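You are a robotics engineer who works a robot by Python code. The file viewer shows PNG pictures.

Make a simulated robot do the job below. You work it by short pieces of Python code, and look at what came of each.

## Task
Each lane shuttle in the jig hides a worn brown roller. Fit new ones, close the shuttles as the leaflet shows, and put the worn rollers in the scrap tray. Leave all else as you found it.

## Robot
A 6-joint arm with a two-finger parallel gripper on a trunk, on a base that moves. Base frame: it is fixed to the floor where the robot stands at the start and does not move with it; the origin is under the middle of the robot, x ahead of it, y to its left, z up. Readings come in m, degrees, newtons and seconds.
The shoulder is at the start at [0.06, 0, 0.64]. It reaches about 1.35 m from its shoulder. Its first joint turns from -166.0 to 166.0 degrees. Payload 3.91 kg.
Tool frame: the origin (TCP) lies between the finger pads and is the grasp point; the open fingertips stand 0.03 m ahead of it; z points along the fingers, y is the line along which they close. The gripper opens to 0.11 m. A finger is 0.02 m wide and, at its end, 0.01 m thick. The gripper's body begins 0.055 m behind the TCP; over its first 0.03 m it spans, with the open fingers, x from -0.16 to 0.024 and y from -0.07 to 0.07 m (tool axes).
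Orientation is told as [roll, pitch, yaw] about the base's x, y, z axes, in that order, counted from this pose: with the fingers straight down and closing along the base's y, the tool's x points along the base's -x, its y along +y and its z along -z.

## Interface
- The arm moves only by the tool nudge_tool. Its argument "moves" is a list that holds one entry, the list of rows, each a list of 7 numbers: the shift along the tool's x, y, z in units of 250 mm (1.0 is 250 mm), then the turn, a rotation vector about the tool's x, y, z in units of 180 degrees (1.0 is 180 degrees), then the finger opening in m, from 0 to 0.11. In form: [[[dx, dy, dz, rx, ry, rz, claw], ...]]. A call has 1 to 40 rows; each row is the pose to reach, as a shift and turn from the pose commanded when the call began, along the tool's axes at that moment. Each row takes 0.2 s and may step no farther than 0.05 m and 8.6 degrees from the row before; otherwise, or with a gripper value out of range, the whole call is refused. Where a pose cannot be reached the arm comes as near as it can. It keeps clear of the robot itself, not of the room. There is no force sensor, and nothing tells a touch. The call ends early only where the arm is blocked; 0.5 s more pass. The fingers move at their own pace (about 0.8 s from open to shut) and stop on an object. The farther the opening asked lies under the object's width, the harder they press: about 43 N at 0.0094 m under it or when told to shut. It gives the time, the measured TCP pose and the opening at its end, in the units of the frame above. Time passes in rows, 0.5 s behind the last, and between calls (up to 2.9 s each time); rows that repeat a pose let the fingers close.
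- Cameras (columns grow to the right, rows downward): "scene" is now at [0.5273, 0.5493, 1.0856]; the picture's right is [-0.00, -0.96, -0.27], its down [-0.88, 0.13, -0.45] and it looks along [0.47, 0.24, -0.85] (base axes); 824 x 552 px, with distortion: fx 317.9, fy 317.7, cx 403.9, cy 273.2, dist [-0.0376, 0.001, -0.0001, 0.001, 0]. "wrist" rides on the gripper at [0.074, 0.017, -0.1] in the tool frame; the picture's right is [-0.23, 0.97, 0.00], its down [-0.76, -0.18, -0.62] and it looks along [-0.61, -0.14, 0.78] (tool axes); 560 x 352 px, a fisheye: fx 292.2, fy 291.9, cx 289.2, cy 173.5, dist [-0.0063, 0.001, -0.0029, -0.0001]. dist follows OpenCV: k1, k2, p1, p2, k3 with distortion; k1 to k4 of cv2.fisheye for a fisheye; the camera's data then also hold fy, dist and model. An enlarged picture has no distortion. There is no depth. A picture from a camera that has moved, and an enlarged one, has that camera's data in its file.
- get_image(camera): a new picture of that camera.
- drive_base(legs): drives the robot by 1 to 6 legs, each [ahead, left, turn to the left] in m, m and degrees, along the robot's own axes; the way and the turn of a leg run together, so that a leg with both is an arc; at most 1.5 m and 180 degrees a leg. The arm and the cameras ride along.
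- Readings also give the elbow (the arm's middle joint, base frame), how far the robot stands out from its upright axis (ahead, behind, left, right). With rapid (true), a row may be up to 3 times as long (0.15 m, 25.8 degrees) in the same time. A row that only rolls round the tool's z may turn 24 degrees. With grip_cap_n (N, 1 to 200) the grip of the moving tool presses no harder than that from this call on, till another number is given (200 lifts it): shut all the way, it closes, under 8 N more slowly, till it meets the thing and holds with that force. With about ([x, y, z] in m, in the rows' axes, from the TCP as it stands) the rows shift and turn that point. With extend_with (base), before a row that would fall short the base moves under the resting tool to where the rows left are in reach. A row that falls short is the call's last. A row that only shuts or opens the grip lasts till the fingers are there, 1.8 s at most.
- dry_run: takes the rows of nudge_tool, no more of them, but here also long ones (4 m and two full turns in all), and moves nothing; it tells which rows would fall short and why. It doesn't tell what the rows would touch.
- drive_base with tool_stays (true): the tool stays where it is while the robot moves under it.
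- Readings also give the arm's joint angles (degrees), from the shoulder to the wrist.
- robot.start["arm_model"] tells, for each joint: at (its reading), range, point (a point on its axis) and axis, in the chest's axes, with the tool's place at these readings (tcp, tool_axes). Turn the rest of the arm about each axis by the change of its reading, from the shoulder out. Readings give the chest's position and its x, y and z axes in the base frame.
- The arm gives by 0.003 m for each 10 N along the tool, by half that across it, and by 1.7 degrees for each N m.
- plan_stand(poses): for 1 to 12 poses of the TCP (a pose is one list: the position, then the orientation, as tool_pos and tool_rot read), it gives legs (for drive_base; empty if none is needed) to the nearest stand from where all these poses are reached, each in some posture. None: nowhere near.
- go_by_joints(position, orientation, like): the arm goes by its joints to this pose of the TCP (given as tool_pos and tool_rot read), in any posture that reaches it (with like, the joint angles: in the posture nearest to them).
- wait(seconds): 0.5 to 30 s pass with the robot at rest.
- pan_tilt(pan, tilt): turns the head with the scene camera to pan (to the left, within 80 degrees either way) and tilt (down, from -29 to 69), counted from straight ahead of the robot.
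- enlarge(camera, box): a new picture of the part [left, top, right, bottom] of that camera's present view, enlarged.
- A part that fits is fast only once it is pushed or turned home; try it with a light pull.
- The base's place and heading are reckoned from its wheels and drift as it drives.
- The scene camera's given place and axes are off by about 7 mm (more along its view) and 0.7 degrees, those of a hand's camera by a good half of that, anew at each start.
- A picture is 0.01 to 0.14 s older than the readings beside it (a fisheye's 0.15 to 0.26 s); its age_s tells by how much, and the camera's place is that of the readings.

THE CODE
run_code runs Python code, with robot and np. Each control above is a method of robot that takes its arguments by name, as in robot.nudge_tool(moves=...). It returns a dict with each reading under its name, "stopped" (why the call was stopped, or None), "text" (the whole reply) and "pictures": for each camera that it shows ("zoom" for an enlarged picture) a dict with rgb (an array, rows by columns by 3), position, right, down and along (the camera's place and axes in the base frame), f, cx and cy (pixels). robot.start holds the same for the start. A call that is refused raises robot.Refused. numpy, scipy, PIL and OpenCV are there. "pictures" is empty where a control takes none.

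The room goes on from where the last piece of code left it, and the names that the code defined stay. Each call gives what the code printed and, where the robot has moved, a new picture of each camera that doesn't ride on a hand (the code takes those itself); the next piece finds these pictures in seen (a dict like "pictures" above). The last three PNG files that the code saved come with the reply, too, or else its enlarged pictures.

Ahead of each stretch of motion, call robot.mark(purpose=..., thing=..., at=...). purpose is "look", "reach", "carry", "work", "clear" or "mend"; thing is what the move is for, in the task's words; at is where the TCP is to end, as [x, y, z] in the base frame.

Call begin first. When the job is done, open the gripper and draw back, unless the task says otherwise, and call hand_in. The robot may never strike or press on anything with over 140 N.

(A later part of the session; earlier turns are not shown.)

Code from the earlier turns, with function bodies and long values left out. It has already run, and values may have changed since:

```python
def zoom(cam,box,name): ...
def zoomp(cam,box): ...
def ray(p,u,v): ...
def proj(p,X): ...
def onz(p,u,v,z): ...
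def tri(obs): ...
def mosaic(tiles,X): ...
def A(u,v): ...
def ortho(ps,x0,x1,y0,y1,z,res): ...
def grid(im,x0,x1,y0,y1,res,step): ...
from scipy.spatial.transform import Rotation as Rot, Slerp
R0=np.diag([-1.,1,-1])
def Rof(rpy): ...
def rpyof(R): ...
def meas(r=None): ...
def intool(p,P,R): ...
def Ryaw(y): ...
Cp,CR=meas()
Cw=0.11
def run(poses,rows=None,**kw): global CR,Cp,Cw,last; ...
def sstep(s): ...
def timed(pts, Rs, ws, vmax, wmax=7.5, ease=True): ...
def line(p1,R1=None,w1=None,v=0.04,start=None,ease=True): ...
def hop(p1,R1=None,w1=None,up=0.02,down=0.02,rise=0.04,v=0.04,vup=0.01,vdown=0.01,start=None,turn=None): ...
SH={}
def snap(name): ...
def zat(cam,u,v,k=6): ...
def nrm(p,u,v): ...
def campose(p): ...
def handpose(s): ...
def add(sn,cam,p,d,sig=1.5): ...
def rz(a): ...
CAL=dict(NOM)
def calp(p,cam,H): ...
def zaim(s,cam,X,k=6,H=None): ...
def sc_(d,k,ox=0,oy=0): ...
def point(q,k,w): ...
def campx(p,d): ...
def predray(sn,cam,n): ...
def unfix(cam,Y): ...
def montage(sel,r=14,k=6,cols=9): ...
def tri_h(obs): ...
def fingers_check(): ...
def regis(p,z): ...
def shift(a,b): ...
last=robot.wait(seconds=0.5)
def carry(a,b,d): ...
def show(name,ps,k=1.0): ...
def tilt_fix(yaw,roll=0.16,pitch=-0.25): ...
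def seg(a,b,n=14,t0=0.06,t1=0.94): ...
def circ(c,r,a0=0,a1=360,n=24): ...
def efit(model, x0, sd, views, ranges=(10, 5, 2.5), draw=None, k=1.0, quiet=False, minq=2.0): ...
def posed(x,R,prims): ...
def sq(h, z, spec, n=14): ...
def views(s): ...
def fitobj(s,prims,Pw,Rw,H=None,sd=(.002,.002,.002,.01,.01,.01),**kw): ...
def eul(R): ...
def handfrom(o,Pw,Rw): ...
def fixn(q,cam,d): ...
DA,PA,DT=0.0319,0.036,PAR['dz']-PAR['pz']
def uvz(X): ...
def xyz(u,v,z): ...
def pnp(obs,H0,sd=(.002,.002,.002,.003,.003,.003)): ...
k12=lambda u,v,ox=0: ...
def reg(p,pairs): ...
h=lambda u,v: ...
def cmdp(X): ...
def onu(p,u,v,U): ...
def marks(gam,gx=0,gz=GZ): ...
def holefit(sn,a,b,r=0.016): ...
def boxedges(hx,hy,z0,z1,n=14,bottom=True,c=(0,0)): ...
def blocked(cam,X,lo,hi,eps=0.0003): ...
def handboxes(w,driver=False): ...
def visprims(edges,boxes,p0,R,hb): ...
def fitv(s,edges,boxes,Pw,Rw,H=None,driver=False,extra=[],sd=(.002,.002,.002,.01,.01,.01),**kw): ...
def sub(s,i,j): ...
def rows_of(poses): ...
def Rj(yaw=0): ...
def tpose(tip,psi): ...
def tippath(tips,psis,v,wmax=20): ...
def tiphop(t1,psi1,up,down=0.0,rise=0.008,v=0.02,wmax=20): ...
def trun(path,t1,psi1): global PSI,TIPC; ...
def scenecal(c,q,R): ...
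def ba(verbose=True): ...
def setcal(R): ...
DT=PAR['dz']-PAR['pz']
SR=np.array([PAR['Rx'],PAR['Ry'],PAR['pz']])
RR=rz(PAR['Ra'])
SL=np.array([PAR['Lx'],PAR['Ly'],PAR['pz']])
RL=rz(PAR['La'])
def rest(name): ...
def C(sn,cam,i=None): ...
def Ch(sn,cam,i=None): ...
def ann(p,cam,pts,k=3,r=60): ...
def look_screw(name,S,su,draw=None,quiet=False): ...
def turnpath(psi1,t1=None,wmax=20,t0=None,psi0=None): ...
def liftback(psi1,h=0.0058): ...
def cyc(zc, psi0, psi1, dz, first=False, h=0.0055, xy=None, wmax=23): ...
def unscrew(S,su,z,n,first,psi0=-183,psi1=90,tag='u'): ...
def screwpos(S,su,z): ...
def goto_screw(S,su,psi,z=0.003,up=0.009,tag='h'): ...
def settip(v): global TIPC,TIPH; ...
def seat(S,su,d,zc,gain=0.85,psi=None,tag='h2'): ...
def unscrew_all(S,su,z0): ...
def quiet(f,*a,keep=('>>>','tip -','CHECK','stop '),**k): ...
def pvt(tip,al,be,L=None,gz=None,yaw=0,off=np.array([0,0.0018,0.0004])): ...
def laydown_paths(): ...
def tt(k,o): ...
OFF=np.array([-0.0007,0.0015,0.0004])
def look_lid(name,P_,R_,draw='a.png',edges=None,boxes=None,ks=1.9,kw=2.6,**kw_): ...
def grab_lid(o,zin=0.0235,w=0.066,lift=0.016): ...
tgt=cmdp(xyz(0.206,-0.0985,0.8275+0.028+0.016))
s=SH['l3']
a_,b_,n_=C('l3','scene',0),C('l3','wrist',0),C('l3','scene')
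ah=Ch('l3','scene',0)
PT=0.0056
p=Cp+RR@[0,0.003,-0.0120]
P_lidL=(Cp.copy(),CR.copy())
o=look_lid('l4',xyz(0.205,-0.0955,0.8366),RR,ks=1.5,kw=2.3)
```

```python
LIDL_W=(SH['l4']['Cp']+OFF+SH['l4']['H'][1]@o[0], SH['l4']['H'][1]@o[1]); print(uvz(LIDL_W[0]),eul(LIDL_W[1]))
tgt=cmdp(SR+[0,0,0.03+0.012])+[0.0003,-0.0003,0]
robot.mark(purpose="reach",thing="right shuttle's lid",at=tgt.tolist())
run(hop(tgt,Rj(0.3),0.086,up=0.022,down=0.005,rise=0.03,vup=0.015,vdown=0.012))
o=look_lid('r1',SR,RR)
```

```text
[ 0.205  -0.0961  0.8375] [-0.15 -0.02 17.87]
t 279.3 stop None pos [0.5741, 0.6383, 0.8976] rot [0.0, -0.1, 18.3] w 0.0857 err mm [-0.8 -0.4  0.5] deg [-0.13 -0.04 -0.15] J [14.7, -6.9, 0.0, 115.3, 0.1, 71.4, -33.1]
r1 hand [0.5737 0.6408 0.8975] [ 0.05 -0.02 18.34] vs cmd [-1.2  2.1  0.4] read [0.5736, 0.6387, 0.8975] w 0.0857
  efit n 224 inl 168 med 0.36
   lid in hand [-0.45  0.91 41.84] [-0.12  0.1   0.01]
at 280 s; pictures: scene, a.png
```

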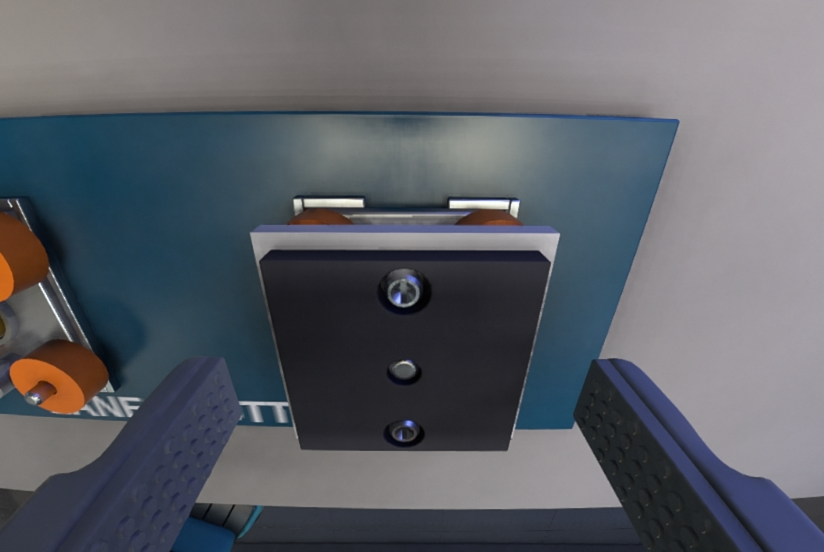

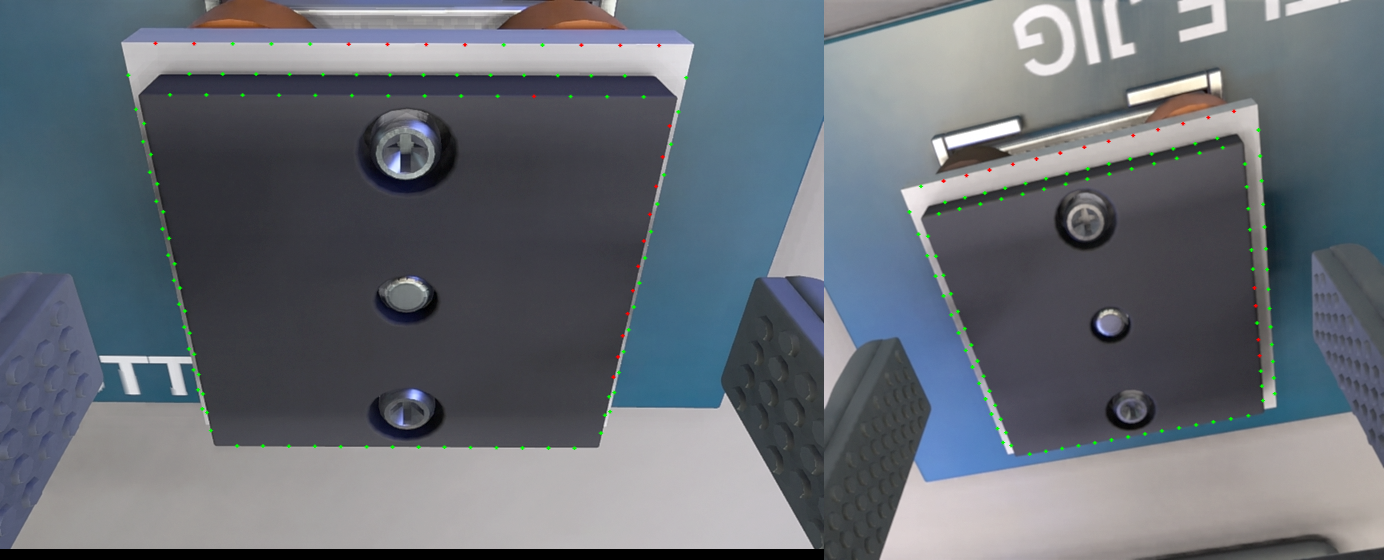

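```python
robot.mark(purpose="work",thing="right shuttle's lid",at=(Cp+[0,0,0.002]).tolist())
G_lidR=grab_lid(o,lift=0.02)
o=look_lid('r2',SR+[0,0,.02],rz(0.4)@RR,ks=1.5,kw=2.3)
```

```text
t 284.1 stop None pos [0.5748, 0.6421, 0.8987] rot [0.1, 0.0, 18.3] w 0.0706 err mm [-0.3  2.3 -0.1] deg [-0.07  0.08 -0.16] J [14.5, -6.9, 0.0, 115.2, 0.1, 71.7, -32.9]
r2 hand [0.5764 0.643  0.899 ] [ 0.1   0.16 18.33] vs cmd [1.3 3.2 0.1] read [0.5748, 0.6421, 0.8987] w 0.0706
  efit n 184 inl 151 med 0.3
   lid in hand [ 0.39 -0.07 23.65] [-0.23 -0.03  0.03]
at 285 s; pictures: scene, a.png
```

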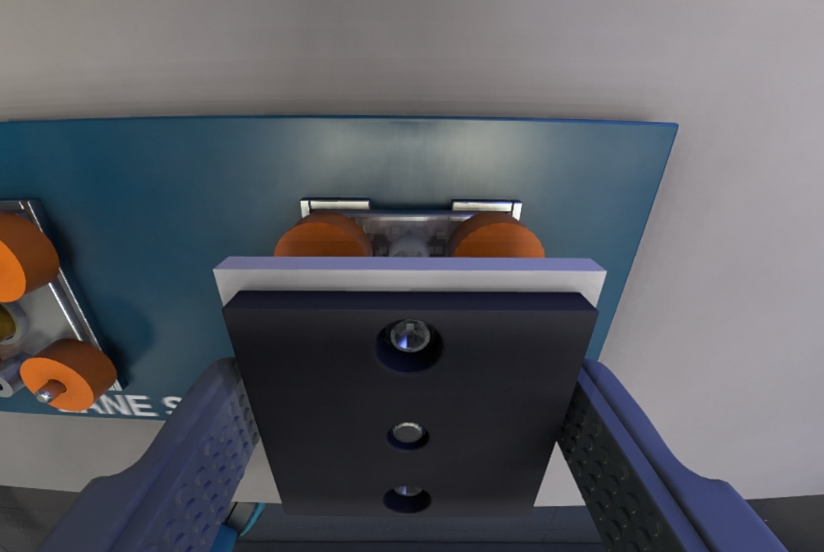

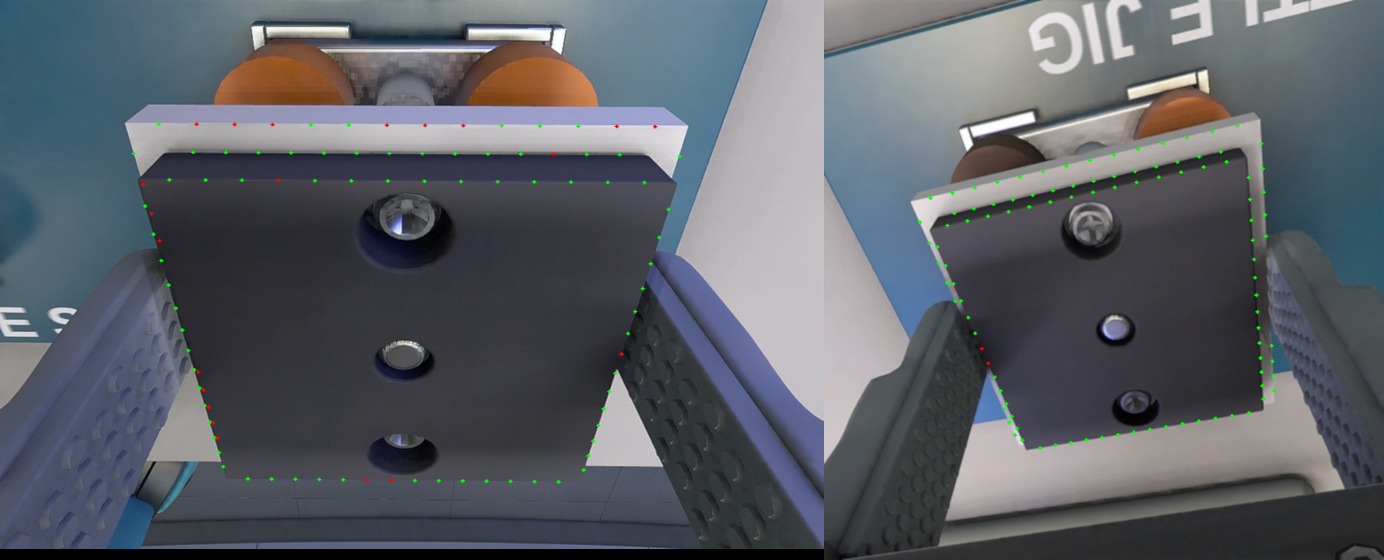

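```python
tgt=P_lidL[0]+RR@[0,-0.0993,0.0012]
robot.mark(purpose="carry",thing="right shuttle's lid",at=tgt.tolist())
p=tgt; R=Rj(0.0)
run(hop(tgt,R,up=0.015,down=0.022,rise=0.04,v=0.035,vup=0.012,vdown=0.006)+[(p,R,0.066),(p,R,0.072),(p,R,0.078),(p,R,0.084)])
P_lidR=(Cp.copy(),CR.copy())
o=look_lid('r4',xyz(0.205,-0.195,0.8375),RR,ks=1.5,kw=2.3)
LIDR_W=(Cp+OFF+SH['r4']['H'][1]@o[0], SH['r4']['H'][1]@o[1]); print(uvz(LIDR_W[0]),eul(LIDR_W[1])); oR4=o
```

```text
t 290.1 stop None pos [0.8281, 0.5177, 0.8598] rot [0.2, 0.1, 18.2] w 0.0846 err mm [-2.2  1.2 -0.5] deg [-0.01  0.21  0.05] J [18.6, 20.3, 0.0, 86.1, 0.2, 73.6, -36.9]
r4 hand [0.8295 0.5183 0.8607] [ 0.26  0.2  18.28] vs cmd [-0.8  1.8  0.4] read [0.8301, 0.5164, 0.8612] w 0.0846
  efit n 208 inl 164 med 0.41
   lid in hand [ 0.33 -0.77 22.8 ] [-0.31 -0.36  0.14]
[ 0.2056 -0.1955  0.8379] [-0.05 -0.15 18.41]
at 291 s; pictures: scene, a.png
```

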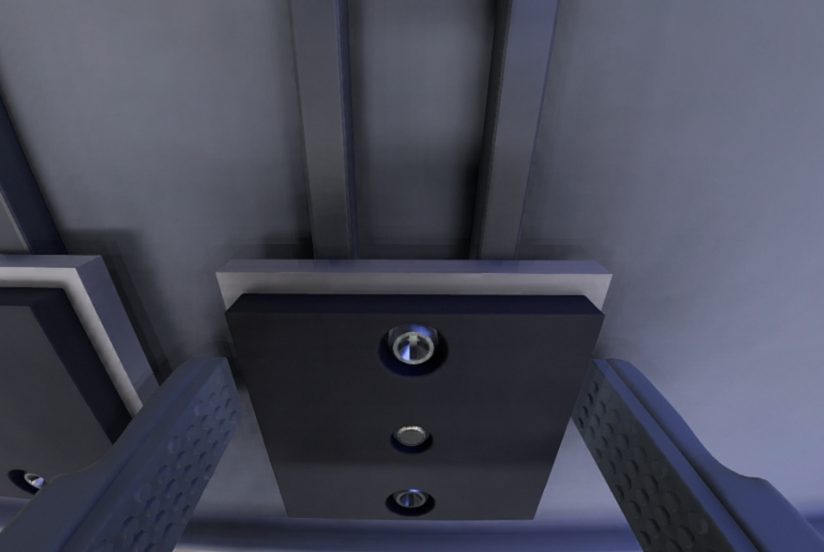

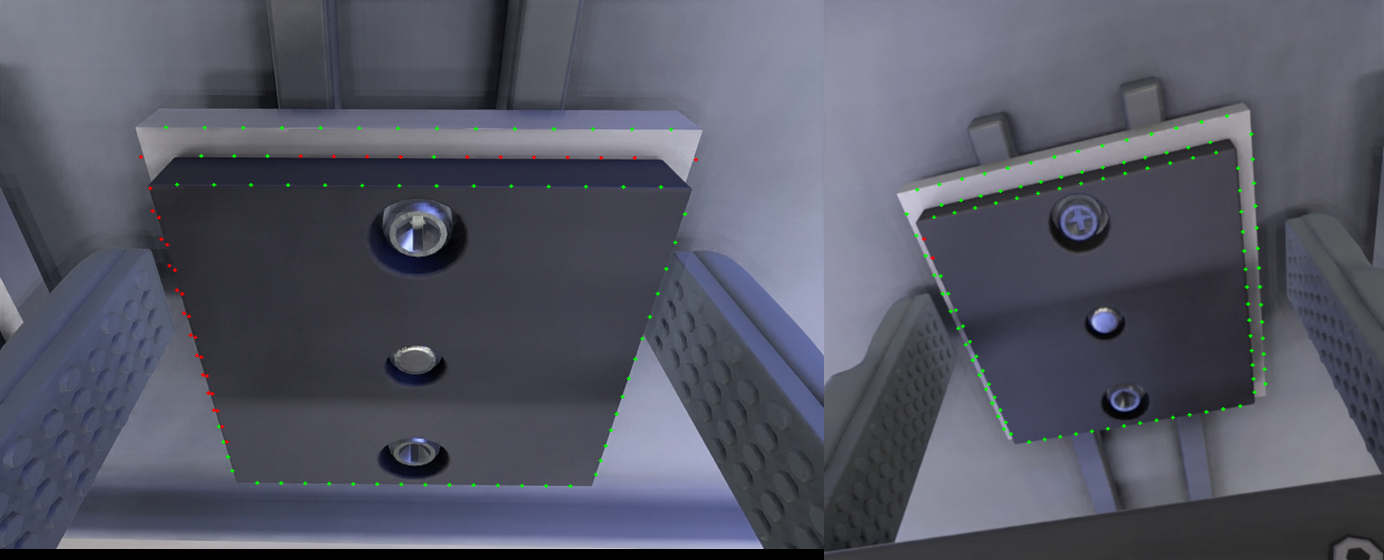

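```python
tgt=cmdp(xyz(-0.024,-0.024,0.855+0.03+0.018))
robot.mark(purpose="reach",thing="right shuttle's worn roller",at=tgt.tolist())
run(hop(tgt,Rj(90),0.037,up=0.022,down=0.005,rise=0.03,vup=0.015,vdown=0.012))
s=rest('w1'); s['H']=((s['H'][0]+2*(Cp+OFF))/3,s['H'][1])
s['zs']=[zaim(s,'scene',xyz(0,0,.845),2.0)]; s['zw']=[zaim(s,'wrist',xyz(0,0,.845),3)]
show('a.png',s['zs']+s['zw'],1.2)
```

```text
t 294.3 stop None pos [0.5573, 0.6107, 0.9036] rot [-0.3, 0.0, 107.9] w 0.0379 err mm [-1.8  1.9  1. ] deg [-0.07 -0.23 -0.25] J [18.4, -7.8, 0.0, 115.6, 0.2, 71.9, -126.3]
w1 hand [0.5571 0.6118 0.9039] [-2.7000e-01  4.0000e-02  1.0782e+02] vs cmd [-2.   3.   1.3] read [0.5571, 0.6107, 0.9037] w 0.0379
at 295 s; pictures: scene, a.png
```

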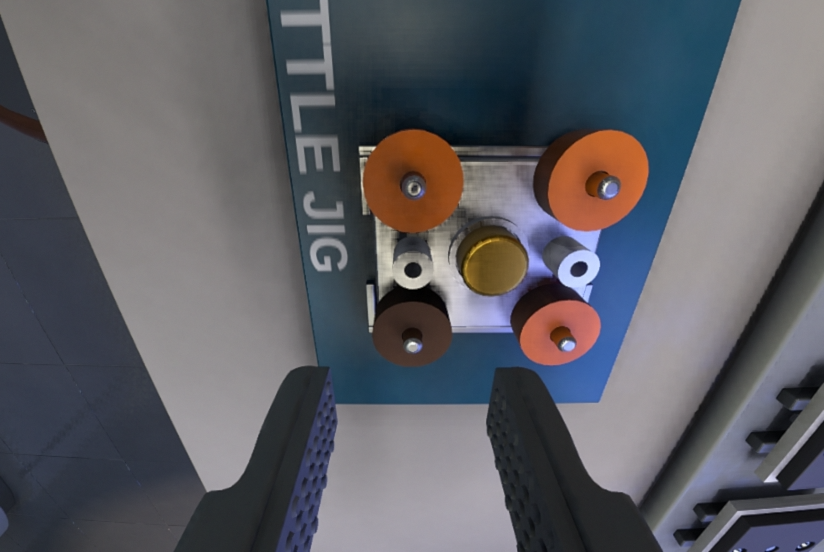

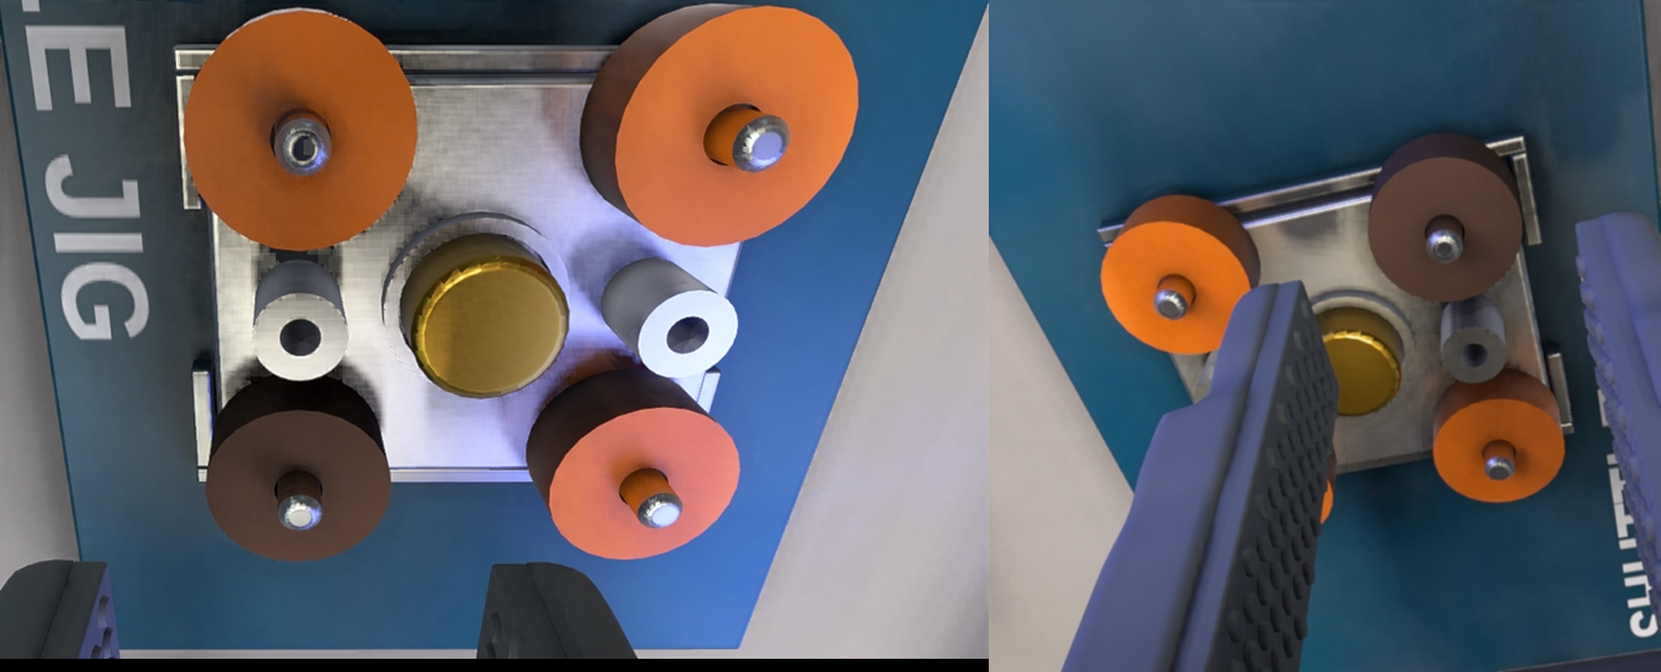

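```python
a_,b_=C('w1','scene',0),C('w1','wrist',0)
for k,(pa,pb) in {'--':((299,515),(1444,246)),'+-':((662,513),(1169,305)),'-+':((303,148),(1498,468)),'boss':((300,337),(1473,355))}.items():
    tt(k,[(a_,*k12(*pa)),(b_,*k12(*pb,989))])
print(uvz(onz(a_,*k12(767,143),.855)),uvz(onz(a_,*k12(688,335),.85)))
```

```text
-- [-0.0235 -0.0242  0.8532] [array([1. , 0.1]), array([ 0.8, -0.1])]
+- [ 0.0248 -0.0237  0.8533] [array([0.3, 0. ]), array([ 0.2, -0.1])]
-+ [-0.0237  0.024   0.8528] [array([1.4, 0.1]), array([ 0.7, -0.1])]
boss [-2.360e-02  1.000e-04  8.488e-01] [array([1. , 0.1]), array([ 0.7, -0.1])]
[0.0234 0.0251 0.855 ] [0.0238 0.001  0.85  ]
at 295 s; pictures: none, as the robot has not moved
```

```python
s=SH['w1']; setcal(s['H'][1]); H=s['H']
cs4=[(1,1),(1,-1),(-1,1),(-1,-1)]
p0=H[1].T@(SR+[0,0,-.001]-H[0]); Rb=H[1].T@RR; hb=handboxes(s['w'])
def dimmodel(x):
    E=[circ([su*.024,0,-PT],x[6]) for su in (1,-1)]+[circ([su*.024,0,-PT],x[7],n=14) for su in (1,-1)]
    E+=[circ([a*.024+x[10+2*i],b*.024+x[11+2*i],x[9]],x[8],n=36) for i,(a,b) in enumerate(cs4)]
    return E
x0=np.r_[p0,0,0,0,.0055,.0024,.013,-.0085,np.zeros(8)]
vis=[]
for P,T in dimmodel(x0):
    vis.append({c:~np.any([blocked(CAL[c][0],P@Rb.T+p0,lo,hi,0) for lo,hi in hb],0) for c in ('scene','wrist')})
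def mdl(x): return posed(x,Rb,[(P[v[c]],T[v[c]],c[0]) for (P,T),v in zip(dimmodel(x),vis) for c in v if v[c].any()])
x=efit(mdl,x0,[.001]*3+[.003,.003,.01]+[.001,.0005,.001,.002]+[.0003]*8,views(s),ranges=(14,8,4,2.5),draw='a.png',k=1.2)
print(np.round(x*1000,2)); print('base',uvz(H[0]+H[1]@x[:3]),eul(H[1]@Rot.from_rotvec(x[3:6]).as_matrix()@Rb))
```

```text
efit n 351 inl 333 med 0.28
[-2.374e+01 -2.432e+01  4.885e+01  9.700e-01  2.000e-02 -9.680e+00
  6.010e+00  2.530e+00  1.299e+01 -6.670e+00  4.000e-02  8.000e-02
  1.200e-01 -6.000e-02 -1.100e-01  2.000e-02 -5.000e-02 -9.000e-02]
base [3.000e-04 3.000e-04 8.546e-01] [-0.   -0.06 18.36]
at 295 s; pictures: a.png
```

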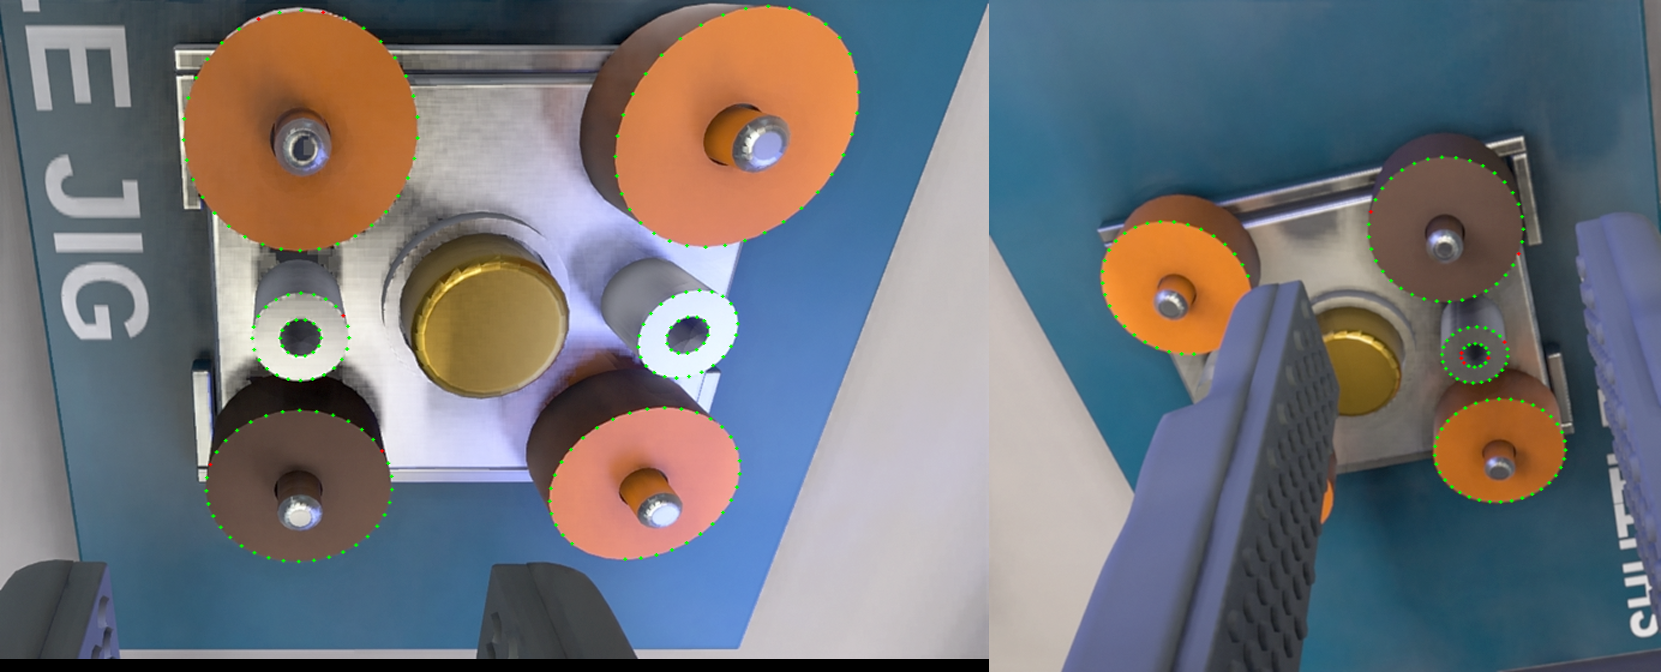

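```python
RZ=-0.00667
def base_edges(skip=()):
    E=[circ([su*.024,0,-PT],.006) for su in (1,-1)]+[circ([su*.024,0,-PT],.00253,n=14) for su in (1,-1)]
    return E+[circ([a*.024,b*.024,RZ],.013,n=36) for (a,b) in cs4 if (a,b) not in skip]
ob=(x[:3],Rot.from_rotvec(x[3:6]).as_matrix()@Rb)
def grab_roller(c,lift=0.024,zin=0.022):
    p=Cp+CR@(c-[0,0,zin]); R=CR; w=0.021
    pa=p.copy(); pa[2]=p[2]+0.016
    path=timed([Cp,pa,p],[R]*3,[Cw,0.035,0.035],0.008)+[(p,R,w)]*4
    if lift: path+=line(p+[0,0,lift],v=0.006,start=(p,R,w))
    run(path); return p
robot.mark(purpose="work",thing="right shuttle's worn roller",at=(Cp+[0,0,-0.01]).tolist())
pWR=grab_roller(ob[0]+ob[1]@[-.024,-.024,RZ])
s=rest('w2'); s['H']=((s['H'][0]+2*(Cp+OFF))/3,s['H'][1])
s['zs']=[zaim(s,'scene',xyz(-.01,-.015,.853),2.0)]; s['zw']=[zaim(s,'wrist',xyz(-.01,-.015,.853),3)]
show('a.png',s['zs']+s['zw'])
```

```text
t 299.3 stop None pos [0.5578, 0.6108, 0.8935] rot [-0.1, -0.1, 107.8] w 0.0253 err mm [-2.   2.2  0.3] deg [-0.04 -0.01 -0.35] J [18.3, -7.4, 0.0, 116.3, 0.2, 71.0, -126.2]
w2 hand [0.5584 0.6124 0.8927] [-7.0000e-02 -4.0000e-02  1.0786e+02] vs cmd [-1.4  3.7 -0.5] read [0.558, 0.6109, 0.8935] w 0.0253
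at 300 s; pictures: scene, a.png
```

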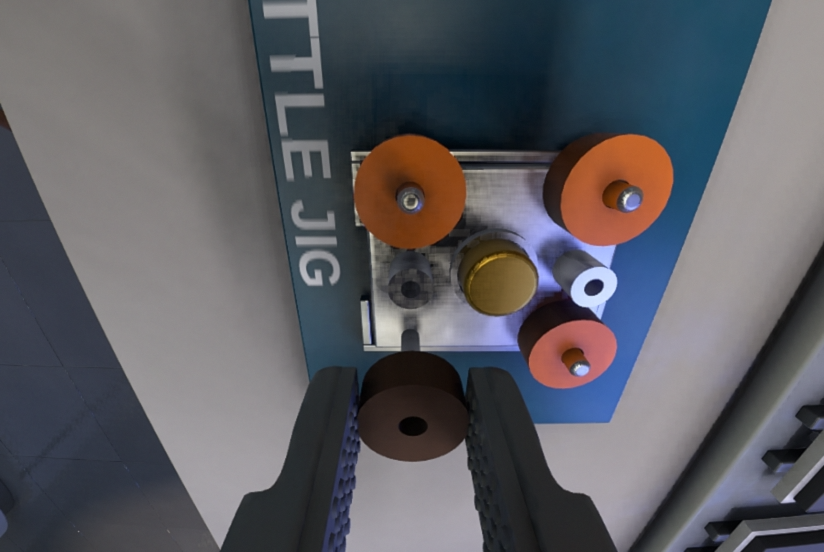

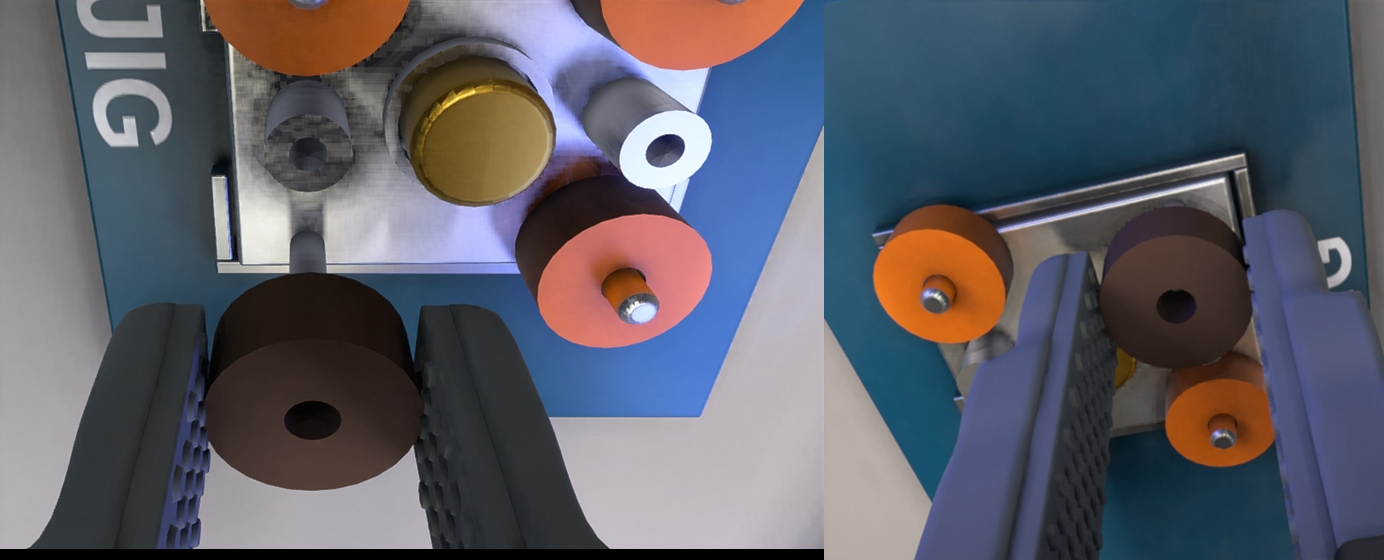

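```python
def fit_roller(s,c0,H=12e-3,draw=None,fitH=False,held=True):
    hb=handboxes(s['w'])
    def E(x):
        out=[]
        for P,T,c in [(*circ([0,0,0],.013,n=40),'sw'),(*circ([0,0,0],x[7],n=16),'sw'),(*circ([0,0,x[6]],.013,120,240,14),'s'),(*circ([0,0,x[6]],.013,-50,70,14),'w')]:
            out.append((P,T,c))
        return out
    x0=np.r_[c0,0,0,0,H,0.0033]
    vis=[{c:(c[0] in cc)&~np.any([blocked(CAL[c][0],P+c0,lo,hi,0) for lo,hi in hb],0) for c in ('scene','wrist')} for P,T,cc in E(x0)]
    mdl=lambda x:posed(x,np.eye(3),[(P[v[c]],T[v[c]],c[0]) for (P,T,_),v in zip(E(x),vis) for c in v if v[c].any()])
    x=efit(mdl,x0,[.002]*3+[.01,.01,1e-4,.002 if fitH else 1e-5,.0003],views(s),ranges=(14,8,4,2.5),draw=draw,minq=1.0)
    print('   roller top in hand',np.round(x[:3]*1000,2),'tilt',np.round(np.degrees(x[3:5]),2),'H,r',np.round(x[6:]*1000,2)); return x
xr=fit_roller(s,np.array([0,0,.022]),fitH=True,draw='a.png')
RH=xr[6]
tgt=cmdp(xyz(0.322,0.413,0.8232+RH+xr[2]))
robot.mark(purpose="carry",thing="worn roller",at=tgt.tolist())
p=tgt; R=Rj(90)
run(hop(tgt,R,up=0.012,down=0.02,rise=0.06,v=0.045,vup=0.012,vdown=0.007))
s=rest('w3'); show('b.png',[s['wrist']],1.5)
```

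```text
efit n 117 inl 98 med 0.45
   roller top in hand [ 0.52  0.1  21.58] tilt [-0.11  0.09] H,r [10.96  3.35]
t 304.3 stop None pos [0.7555, 1.1332, 0.8557] rot [-0.1, 0.0, 107.8] w 0.0253 err mm [0.6 2.5 0.4] deg [-0.13 -0.04 -0.35] J [-28.4, 18.1, 0.0, 89.8, 0.0, 71.7, -79.4]
w3 hand [0.7546 1.1348 0.8564] [-4.000e-02 -1.500e-01  1.078e+02] vs cmd [-0.3  4.1  1.1] read [0.7556, 1.1331, 0.8557] w 0.0253
at 305 s; pictures: scene, a.png, b.png
```

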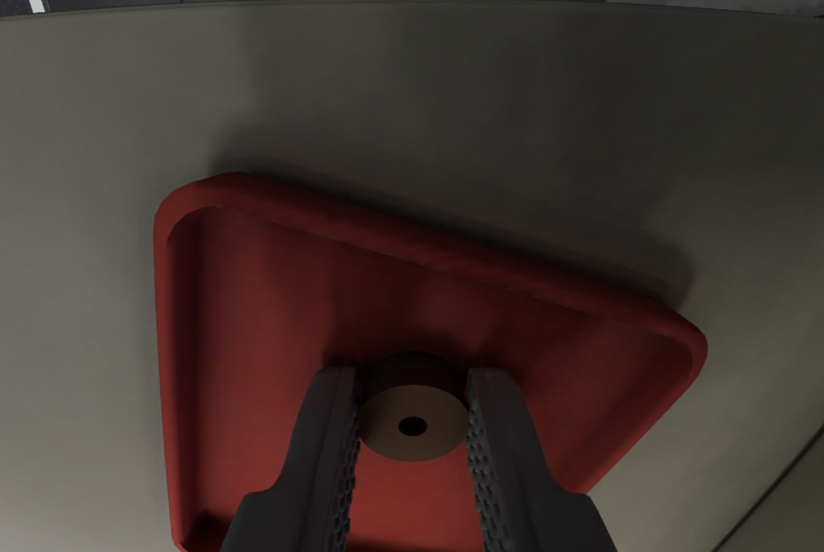

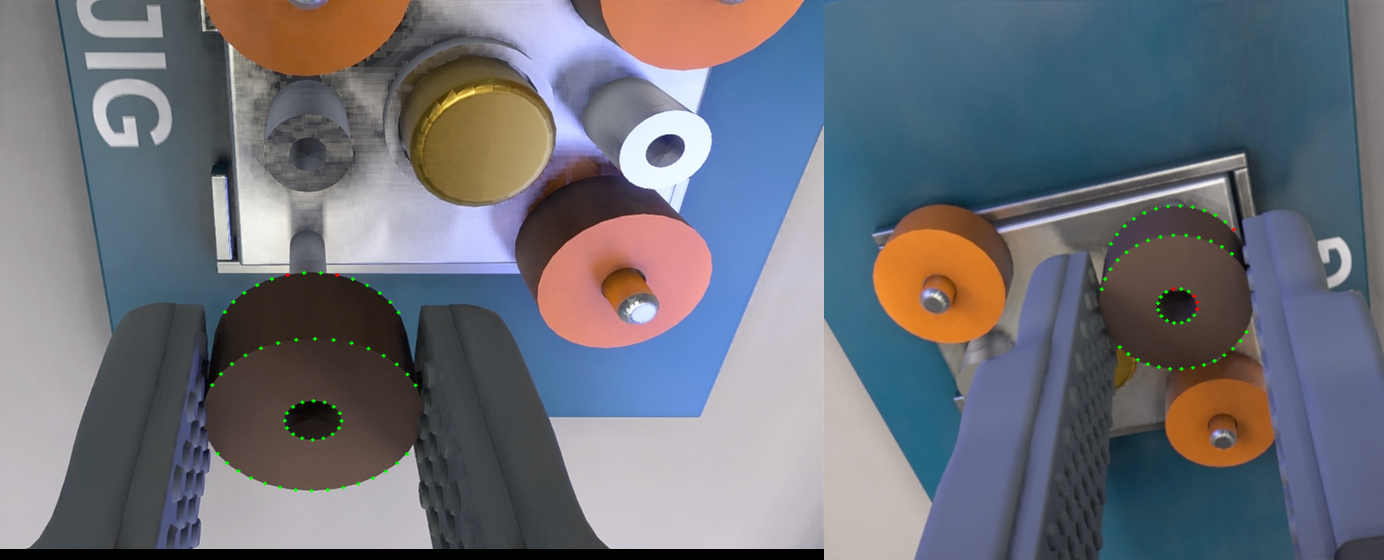

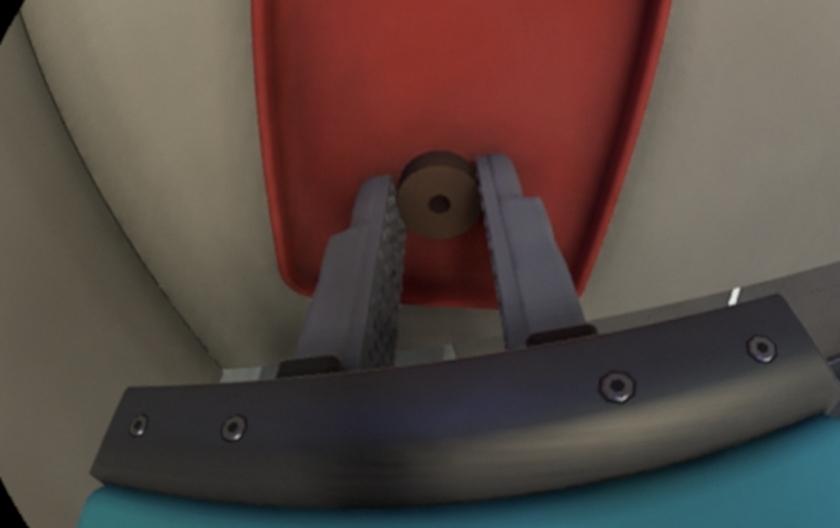

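```python
robot.mark(purpose="clear",thing="worn roller",at=(Cp+[0,0,0.03]).tolist())
run([(Cp,CR,0.036)])
s=SH['w3b']=dict(SH['w3']); s['w']=last['width']; s['zs']=[zat('scene',412,400,3)]; s['zw']=[]
show('b.png',s['zs'])
OFF=np.array([-0.0010,0.0020,0.0000])
tgt=cmdp(SL+RL@[.024,.024,0.03+0.016])
robot.mark(purpose="reach",thing="left shuttle's worn roller",at=tgt.tolist())
run(hop(tgt,Rj(90),0.036,up=0.022,down=0.005,rise=0.04,v=0.045,vup=0.015,vdown=0.012))
def look_base(name,P_,R_,aim,skip=(),extra=[],draw='a.png',ks=1.8,kw=3,edges=None):
    s=rest(name); s['H']=((s['H'][0]+2*(Cp+OFF))/3,s['H'][1])
    s['zs']=[zaim(s,'scene',aim,ks)]; s['zw']=[zaim(s,'wrist',aim,kw)]
    o=fitv(s,edges or base_edges(skip),[],P_,R_,extra=extra,ranges=(16,8,4,2.5),sd=(.002,.002,.002,.004,.004,.012),draw=draw); s['o']=o
    print('   base in hand',np.round(o[0]*1000,2),eul(R0@o[1])); return o
ob=look_base('w4',SL,RL,SL+RL@[0.005,0.005,-.008],ks=1.6,kw=2.6)
```

```text
t 306.4 stop None pos [0.7556, 1.1321, 0.855] rot [0.0, 0.0, 107.8] w 0.036 err mm [ 0.7  1.4 -0.3] deg [-0.16  0.05 -0.35] J [-28.3, 18.0, 0.0, 89.9, 0.0, 71.8, -79.5]
t 310.5 stop None pos [0.5445, 0.8135, 0.9016] rot [0.0, 0.0, 107.8] w 0.036 err mm [0.1 1.7 0.1] deg [-0.16  0.05 -0.35] J [-5.5, -11.3, 0.0, 119.0, 0.0, 72.2, -102.3]
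w4 hand [0.5432 0.814  0.9009] [-1.000e-02 -2.000e-02  1.078e+02] vs cmd [-1.2  2.2 -0.6] read [0.5444, 0.8135, 0.9017] w 0.036
  efit n 359 inl 304 med 0.46
   base in hand [24.18 25.17 45.87] [-1.200e-01  8.000e-02 -8.941e+01]
at 311 s; pictures: scene, b.png, a.png
```

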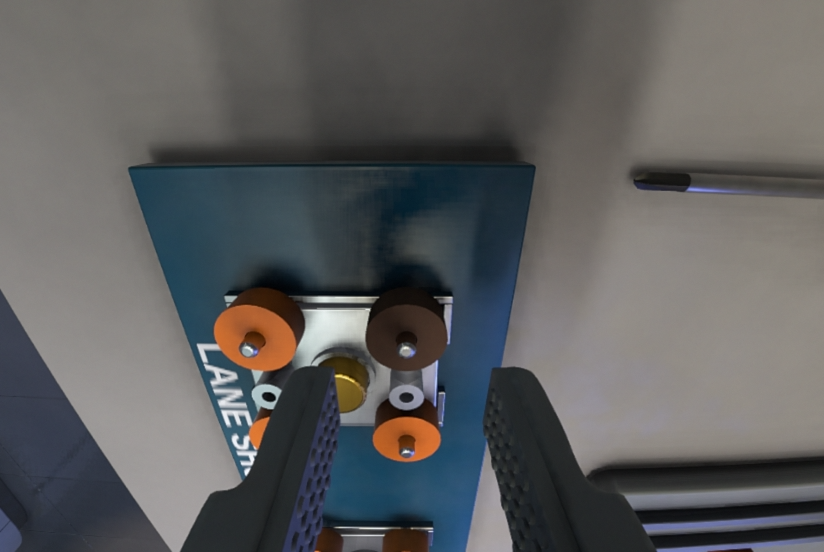

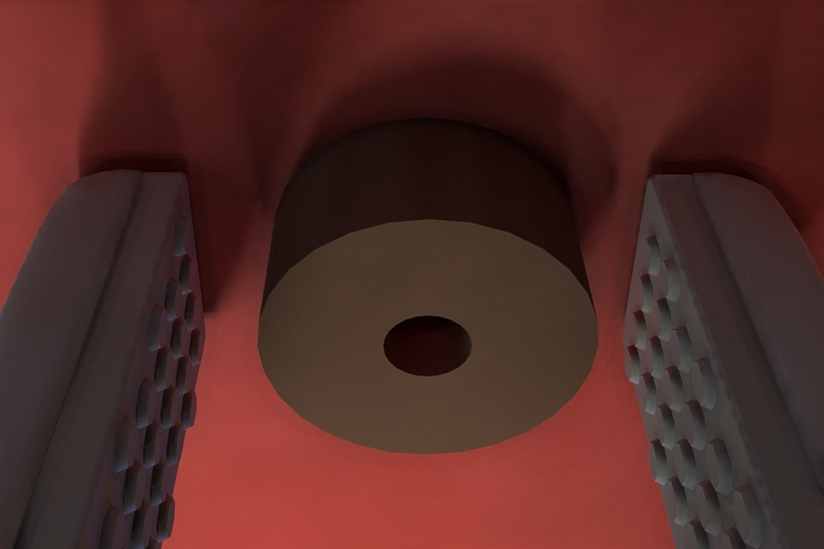

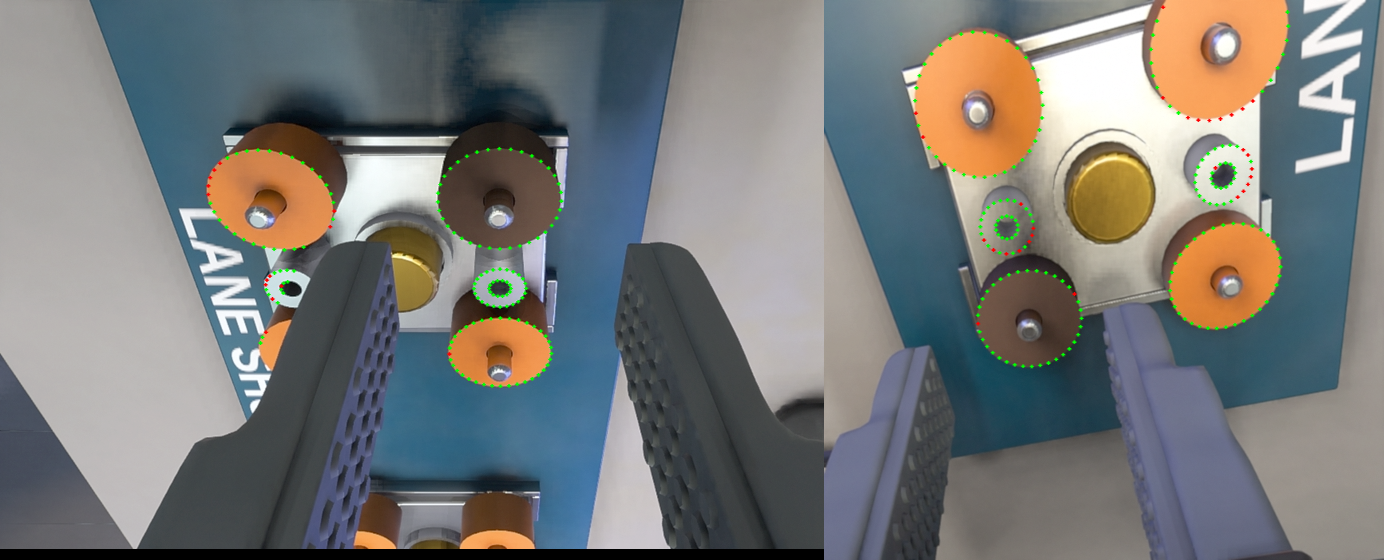

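```python
setcal(SH['w3b']['H'][1]); xr0=fit_roller(SH['w3b'],np.array([0.0005,0,.022]),H=0.011); setcal(SH['w4']['H'][1])
robot.mark(purpose="work",thing="left shuttle's worn roller",at=(Cp+[0,0,-0.01]).tolist())
pWL=grab_roller(ob[0]+ob[1]@[.024,.024,RZ])
s=rest('w5'); s['H']=((s['H'][0]+2*(Cp+OFF))/3,s['H'][1])
s['zs']=[zaim(s,'scene',SL+RL@[.015,.02,-.002],2.0)]; s['zw']=[zaim(s,'wrist',SL+RL@[.01,.01,-.002],2.6)]
xr=fit_roller(s,np.array([0,0,.022]),H=0.011,draw='a.png')
assert 0.024<last['width']<0.027 and abs(xr[2]-.022)<.002
tgt=SH['w3']['Cp']+RR@[-0.013,-0.038,0]+[0,0,xr[2]-xr0[2]-0.0002]
robot.mark(purpose="carry",thing="worn roller",at=tgt.tolist())
p=tgt; R=Rj(90)
run(hop(tgt,R,up=0.012,down=0.02,rise=0.04,v=0.045,vup=0.012,vdown=0.007)+[(p,R,0.021),(p,R,0.028),(p,R,0.036)])
```

```text
efit n 69 inl 69 med 0.18
   roller top in hand [-0.98 -0.57 20.56] tilt [-0.01 -0.04] H,r [11.    3.36]
t 315.4 stop None pos [0.5424, 0.8129, 0.8946] rot [0.1, -0.2, 107.8] w 0.0248 err mm [-0.6  1.4 -0.3] deg [-0.    0.21 -0.35] J [-5.5, -11.3, 0.0, 119.6, 0.0, 71.7, -102.4]
w5 hand [0.5422 0.8147 0.8955] [ 2.0000e-01 -3.0000e-02  1.0787e+02] vs cmd [-0.8  3.2  0.6] read [0.5424, 0.8129, 0.8945] w 0.0248
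  efit n 110 inl 106 med 0.32
   roller top in hand [-1.03  0.11 22.95] tilt [ 0.03 -0.  ] H,r [11.    3.34]
t 320.8 stop None pos [0.7551, 1.0915, 0.8588] rot [0.1, -0.1, 107.8] w 0.0361 err mm [1.  1.  1.3] deg [-0.1   0.18 -0.35] J [-25.6, 16.2, 0.0, 92.1, 0.0, 71.5, -82.2]
at 321 s; pictures: scene, a.png
```

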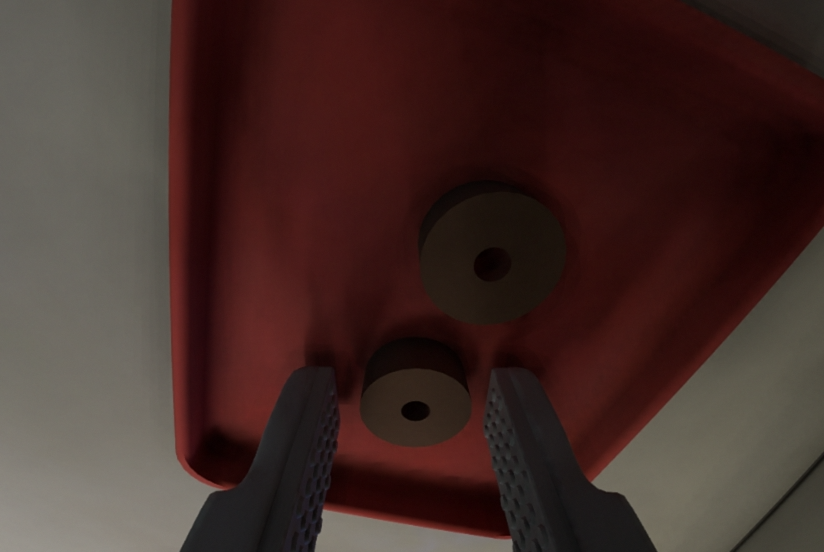

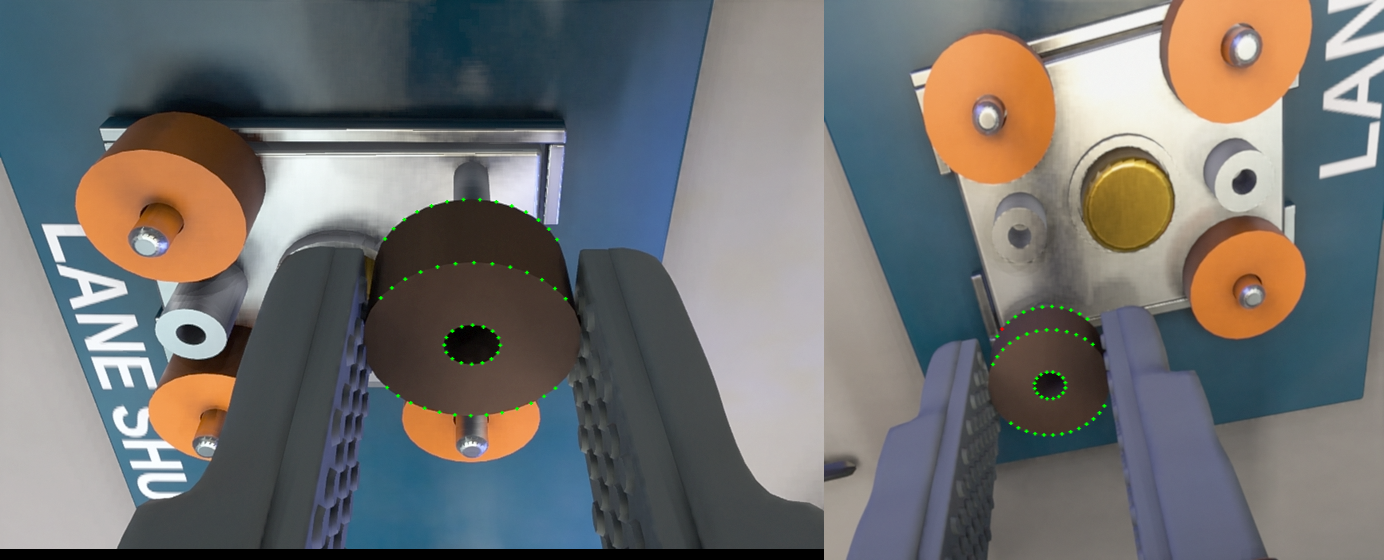

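```python
OFF=np.array([-0.0005,0.0018,0.0003])
tgt=cmdp(xyz(0.2535,-0.0305,0.8345+0.03+0.015))
robot.mark(purpose="reach",thing="new roller",at=tgt.tolist())
run(hop(tgt,Rj(90),0.038,up=0.022,down=0.005,rise=0.04,v=0.045,vup=0.015,vdown=0.012))
def look_roller(name,X,draw='a.png'):
    s=rest(name); s['H']=H=((s['H'][0]+2*(Cp+OFF))/3,s['H'][1])
    s['zs']=[zaim(s,'scene',X,3)]; s['zw']=[zaim(s,'wrist',X,4)]
    return fit_roller(s,H[1].T@(X-H[0]),H=0.011,draw=draw)
xr=look_roller('n1',xyz(0.2535,-0.0305,0.8345))
```

```text
t 324.8 stop None pos [0.8241, 0.687, 0.8806] rot [-0.3, 0.1, 107.8] w 0.0373 err mm [-1.  -0.2  1.4] deg [-0.17 -0.26 -0.35] J [6.3, 15.8, 0.0, 90.5, 0.1, 73.2, -114.1]
n1 hand [0.8236 0.689  0.8795] [-3.100e-01  5.000e-02  1.079e+02] vs cmd [-1.5  1.8  0.3] read [0.8241, 0.6871, 0.8806] w 0.0373
  efit n 132 inl 118 med 0.43
   roller top in hand [-0.63 -0.25 45.07] tilt [-0.22 -0.09] H,r [11.    3.36]
at 325 s; pictures: scene, a.png
```

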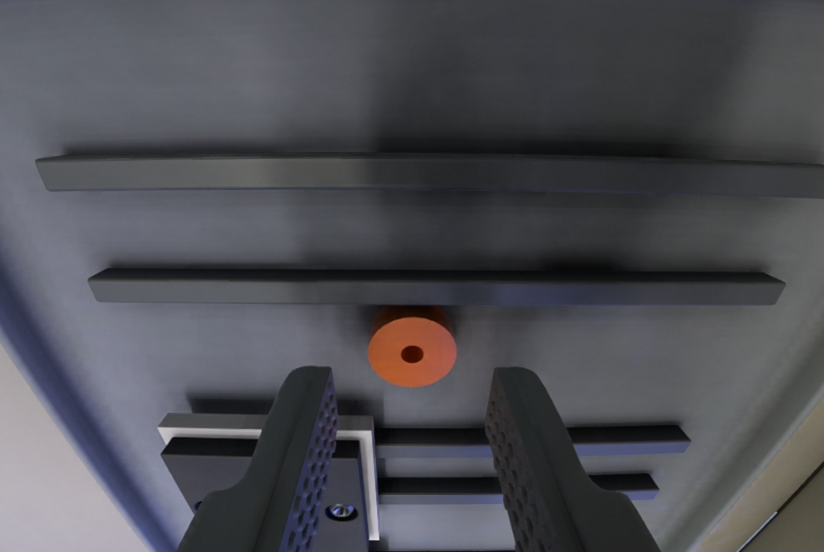

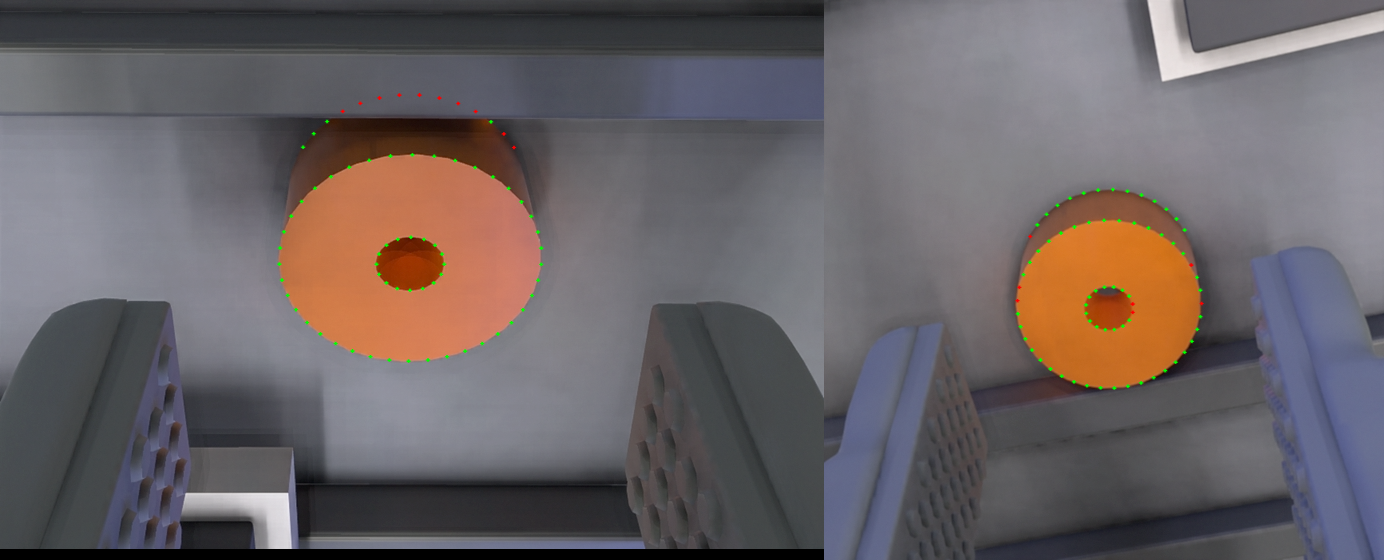

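```python
robot.mark(purpose="reach",thing="new roller",at=(Cp+[0,0,-0.0225]).tolist())
grab_roller(xr[:3],lift=0,zin=0.0225)
assert 0.024<last['width']<0.027
OFF=np.array([-0.0010,0.0022,0.0000])
tgt=cmdp(SL+RL@[.0235,.0238,-0.0013+0.003+0.0335])
robot.mark(purpose="carry",thing="new roller",at=(tgt-[0,0,0.019]).tolist())
run(hop(tgt,Rj(90),up=0.02,down=0.008,rise=0.04,v=0.045,vup=0.01,vdown=0.006))
RBOX=[((-.014,-.014,.0215),(.014,.014,.0345))]
def look_ins(name,P_,R_,c,draw='a.png'):
    ob=look_base(name,P_,R_,P_+R_@[c[0]*.008,c[1]*.008,-.006],skip=[c],extra=RBOX,draw='b.png',ks=1.7,kw=2.6)
    xr=fit_roller(SH[name],np.array([0,0,.0225]),H=0.011,draw=draw)
    pin=ob[0]+ob[1]@[c[0]*.024,c[1]*.024,-0.0013]; bot=xr[:3]+Rot.from_rotvec(xr[3:6]).as_matrix()@[0,0,0.011]
    print('   pin top - roller bottom (hand)',np.round((pin-bot)*1000,2)); return pin-bot
e=look_ins('n2',SL,RL,(1,1))
```

```text
t 327.7 stop None pos [0.8237, 0.6885, 0.8578] rot [-0.2, 0.0, 107.8] w 0.025 err mm [-1.4  0.6  1.2] deg [-0.1  -0.14 -0.35] J [6.2, 16.2, 0.0, 92.2, 0.2, 71.1, -114.1]
t 331.2 stop None pos [0.544, 0.8141, 0.8924] rot [-0.2, -0.1, 107.9] w 0.025 err mm [0.  2.8 1.7] deg [-0.01 -0.11 -0.25] J [-5.4, -11.2, 0.0, 119.9, 0.1, 71.0, -102.4]
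n2 hand [0.5435 0.813  0.8909] [-2.3000e-01  4.0000e-02  1.0787e+02] vs cmd [-0.5  1.7  0.2] read [0.5441, 0.8141, 0.8925] w 0.025
  efit n 271 inl 203 med 0.55
   base in hand [23.98 24.55 36.71] [  0.11   0.14 -89.29]
  efit n 111 inl 108 med 0.3
   roller top in hand [ 0.28  0.09 22.73] tilt [-0.04  0.08] H,r [11.    3.32]
   pin top - roller bottom (hand) [-0.62  0.76  4.29]
at 332 s; pictures: scene, b.png, a.png
```

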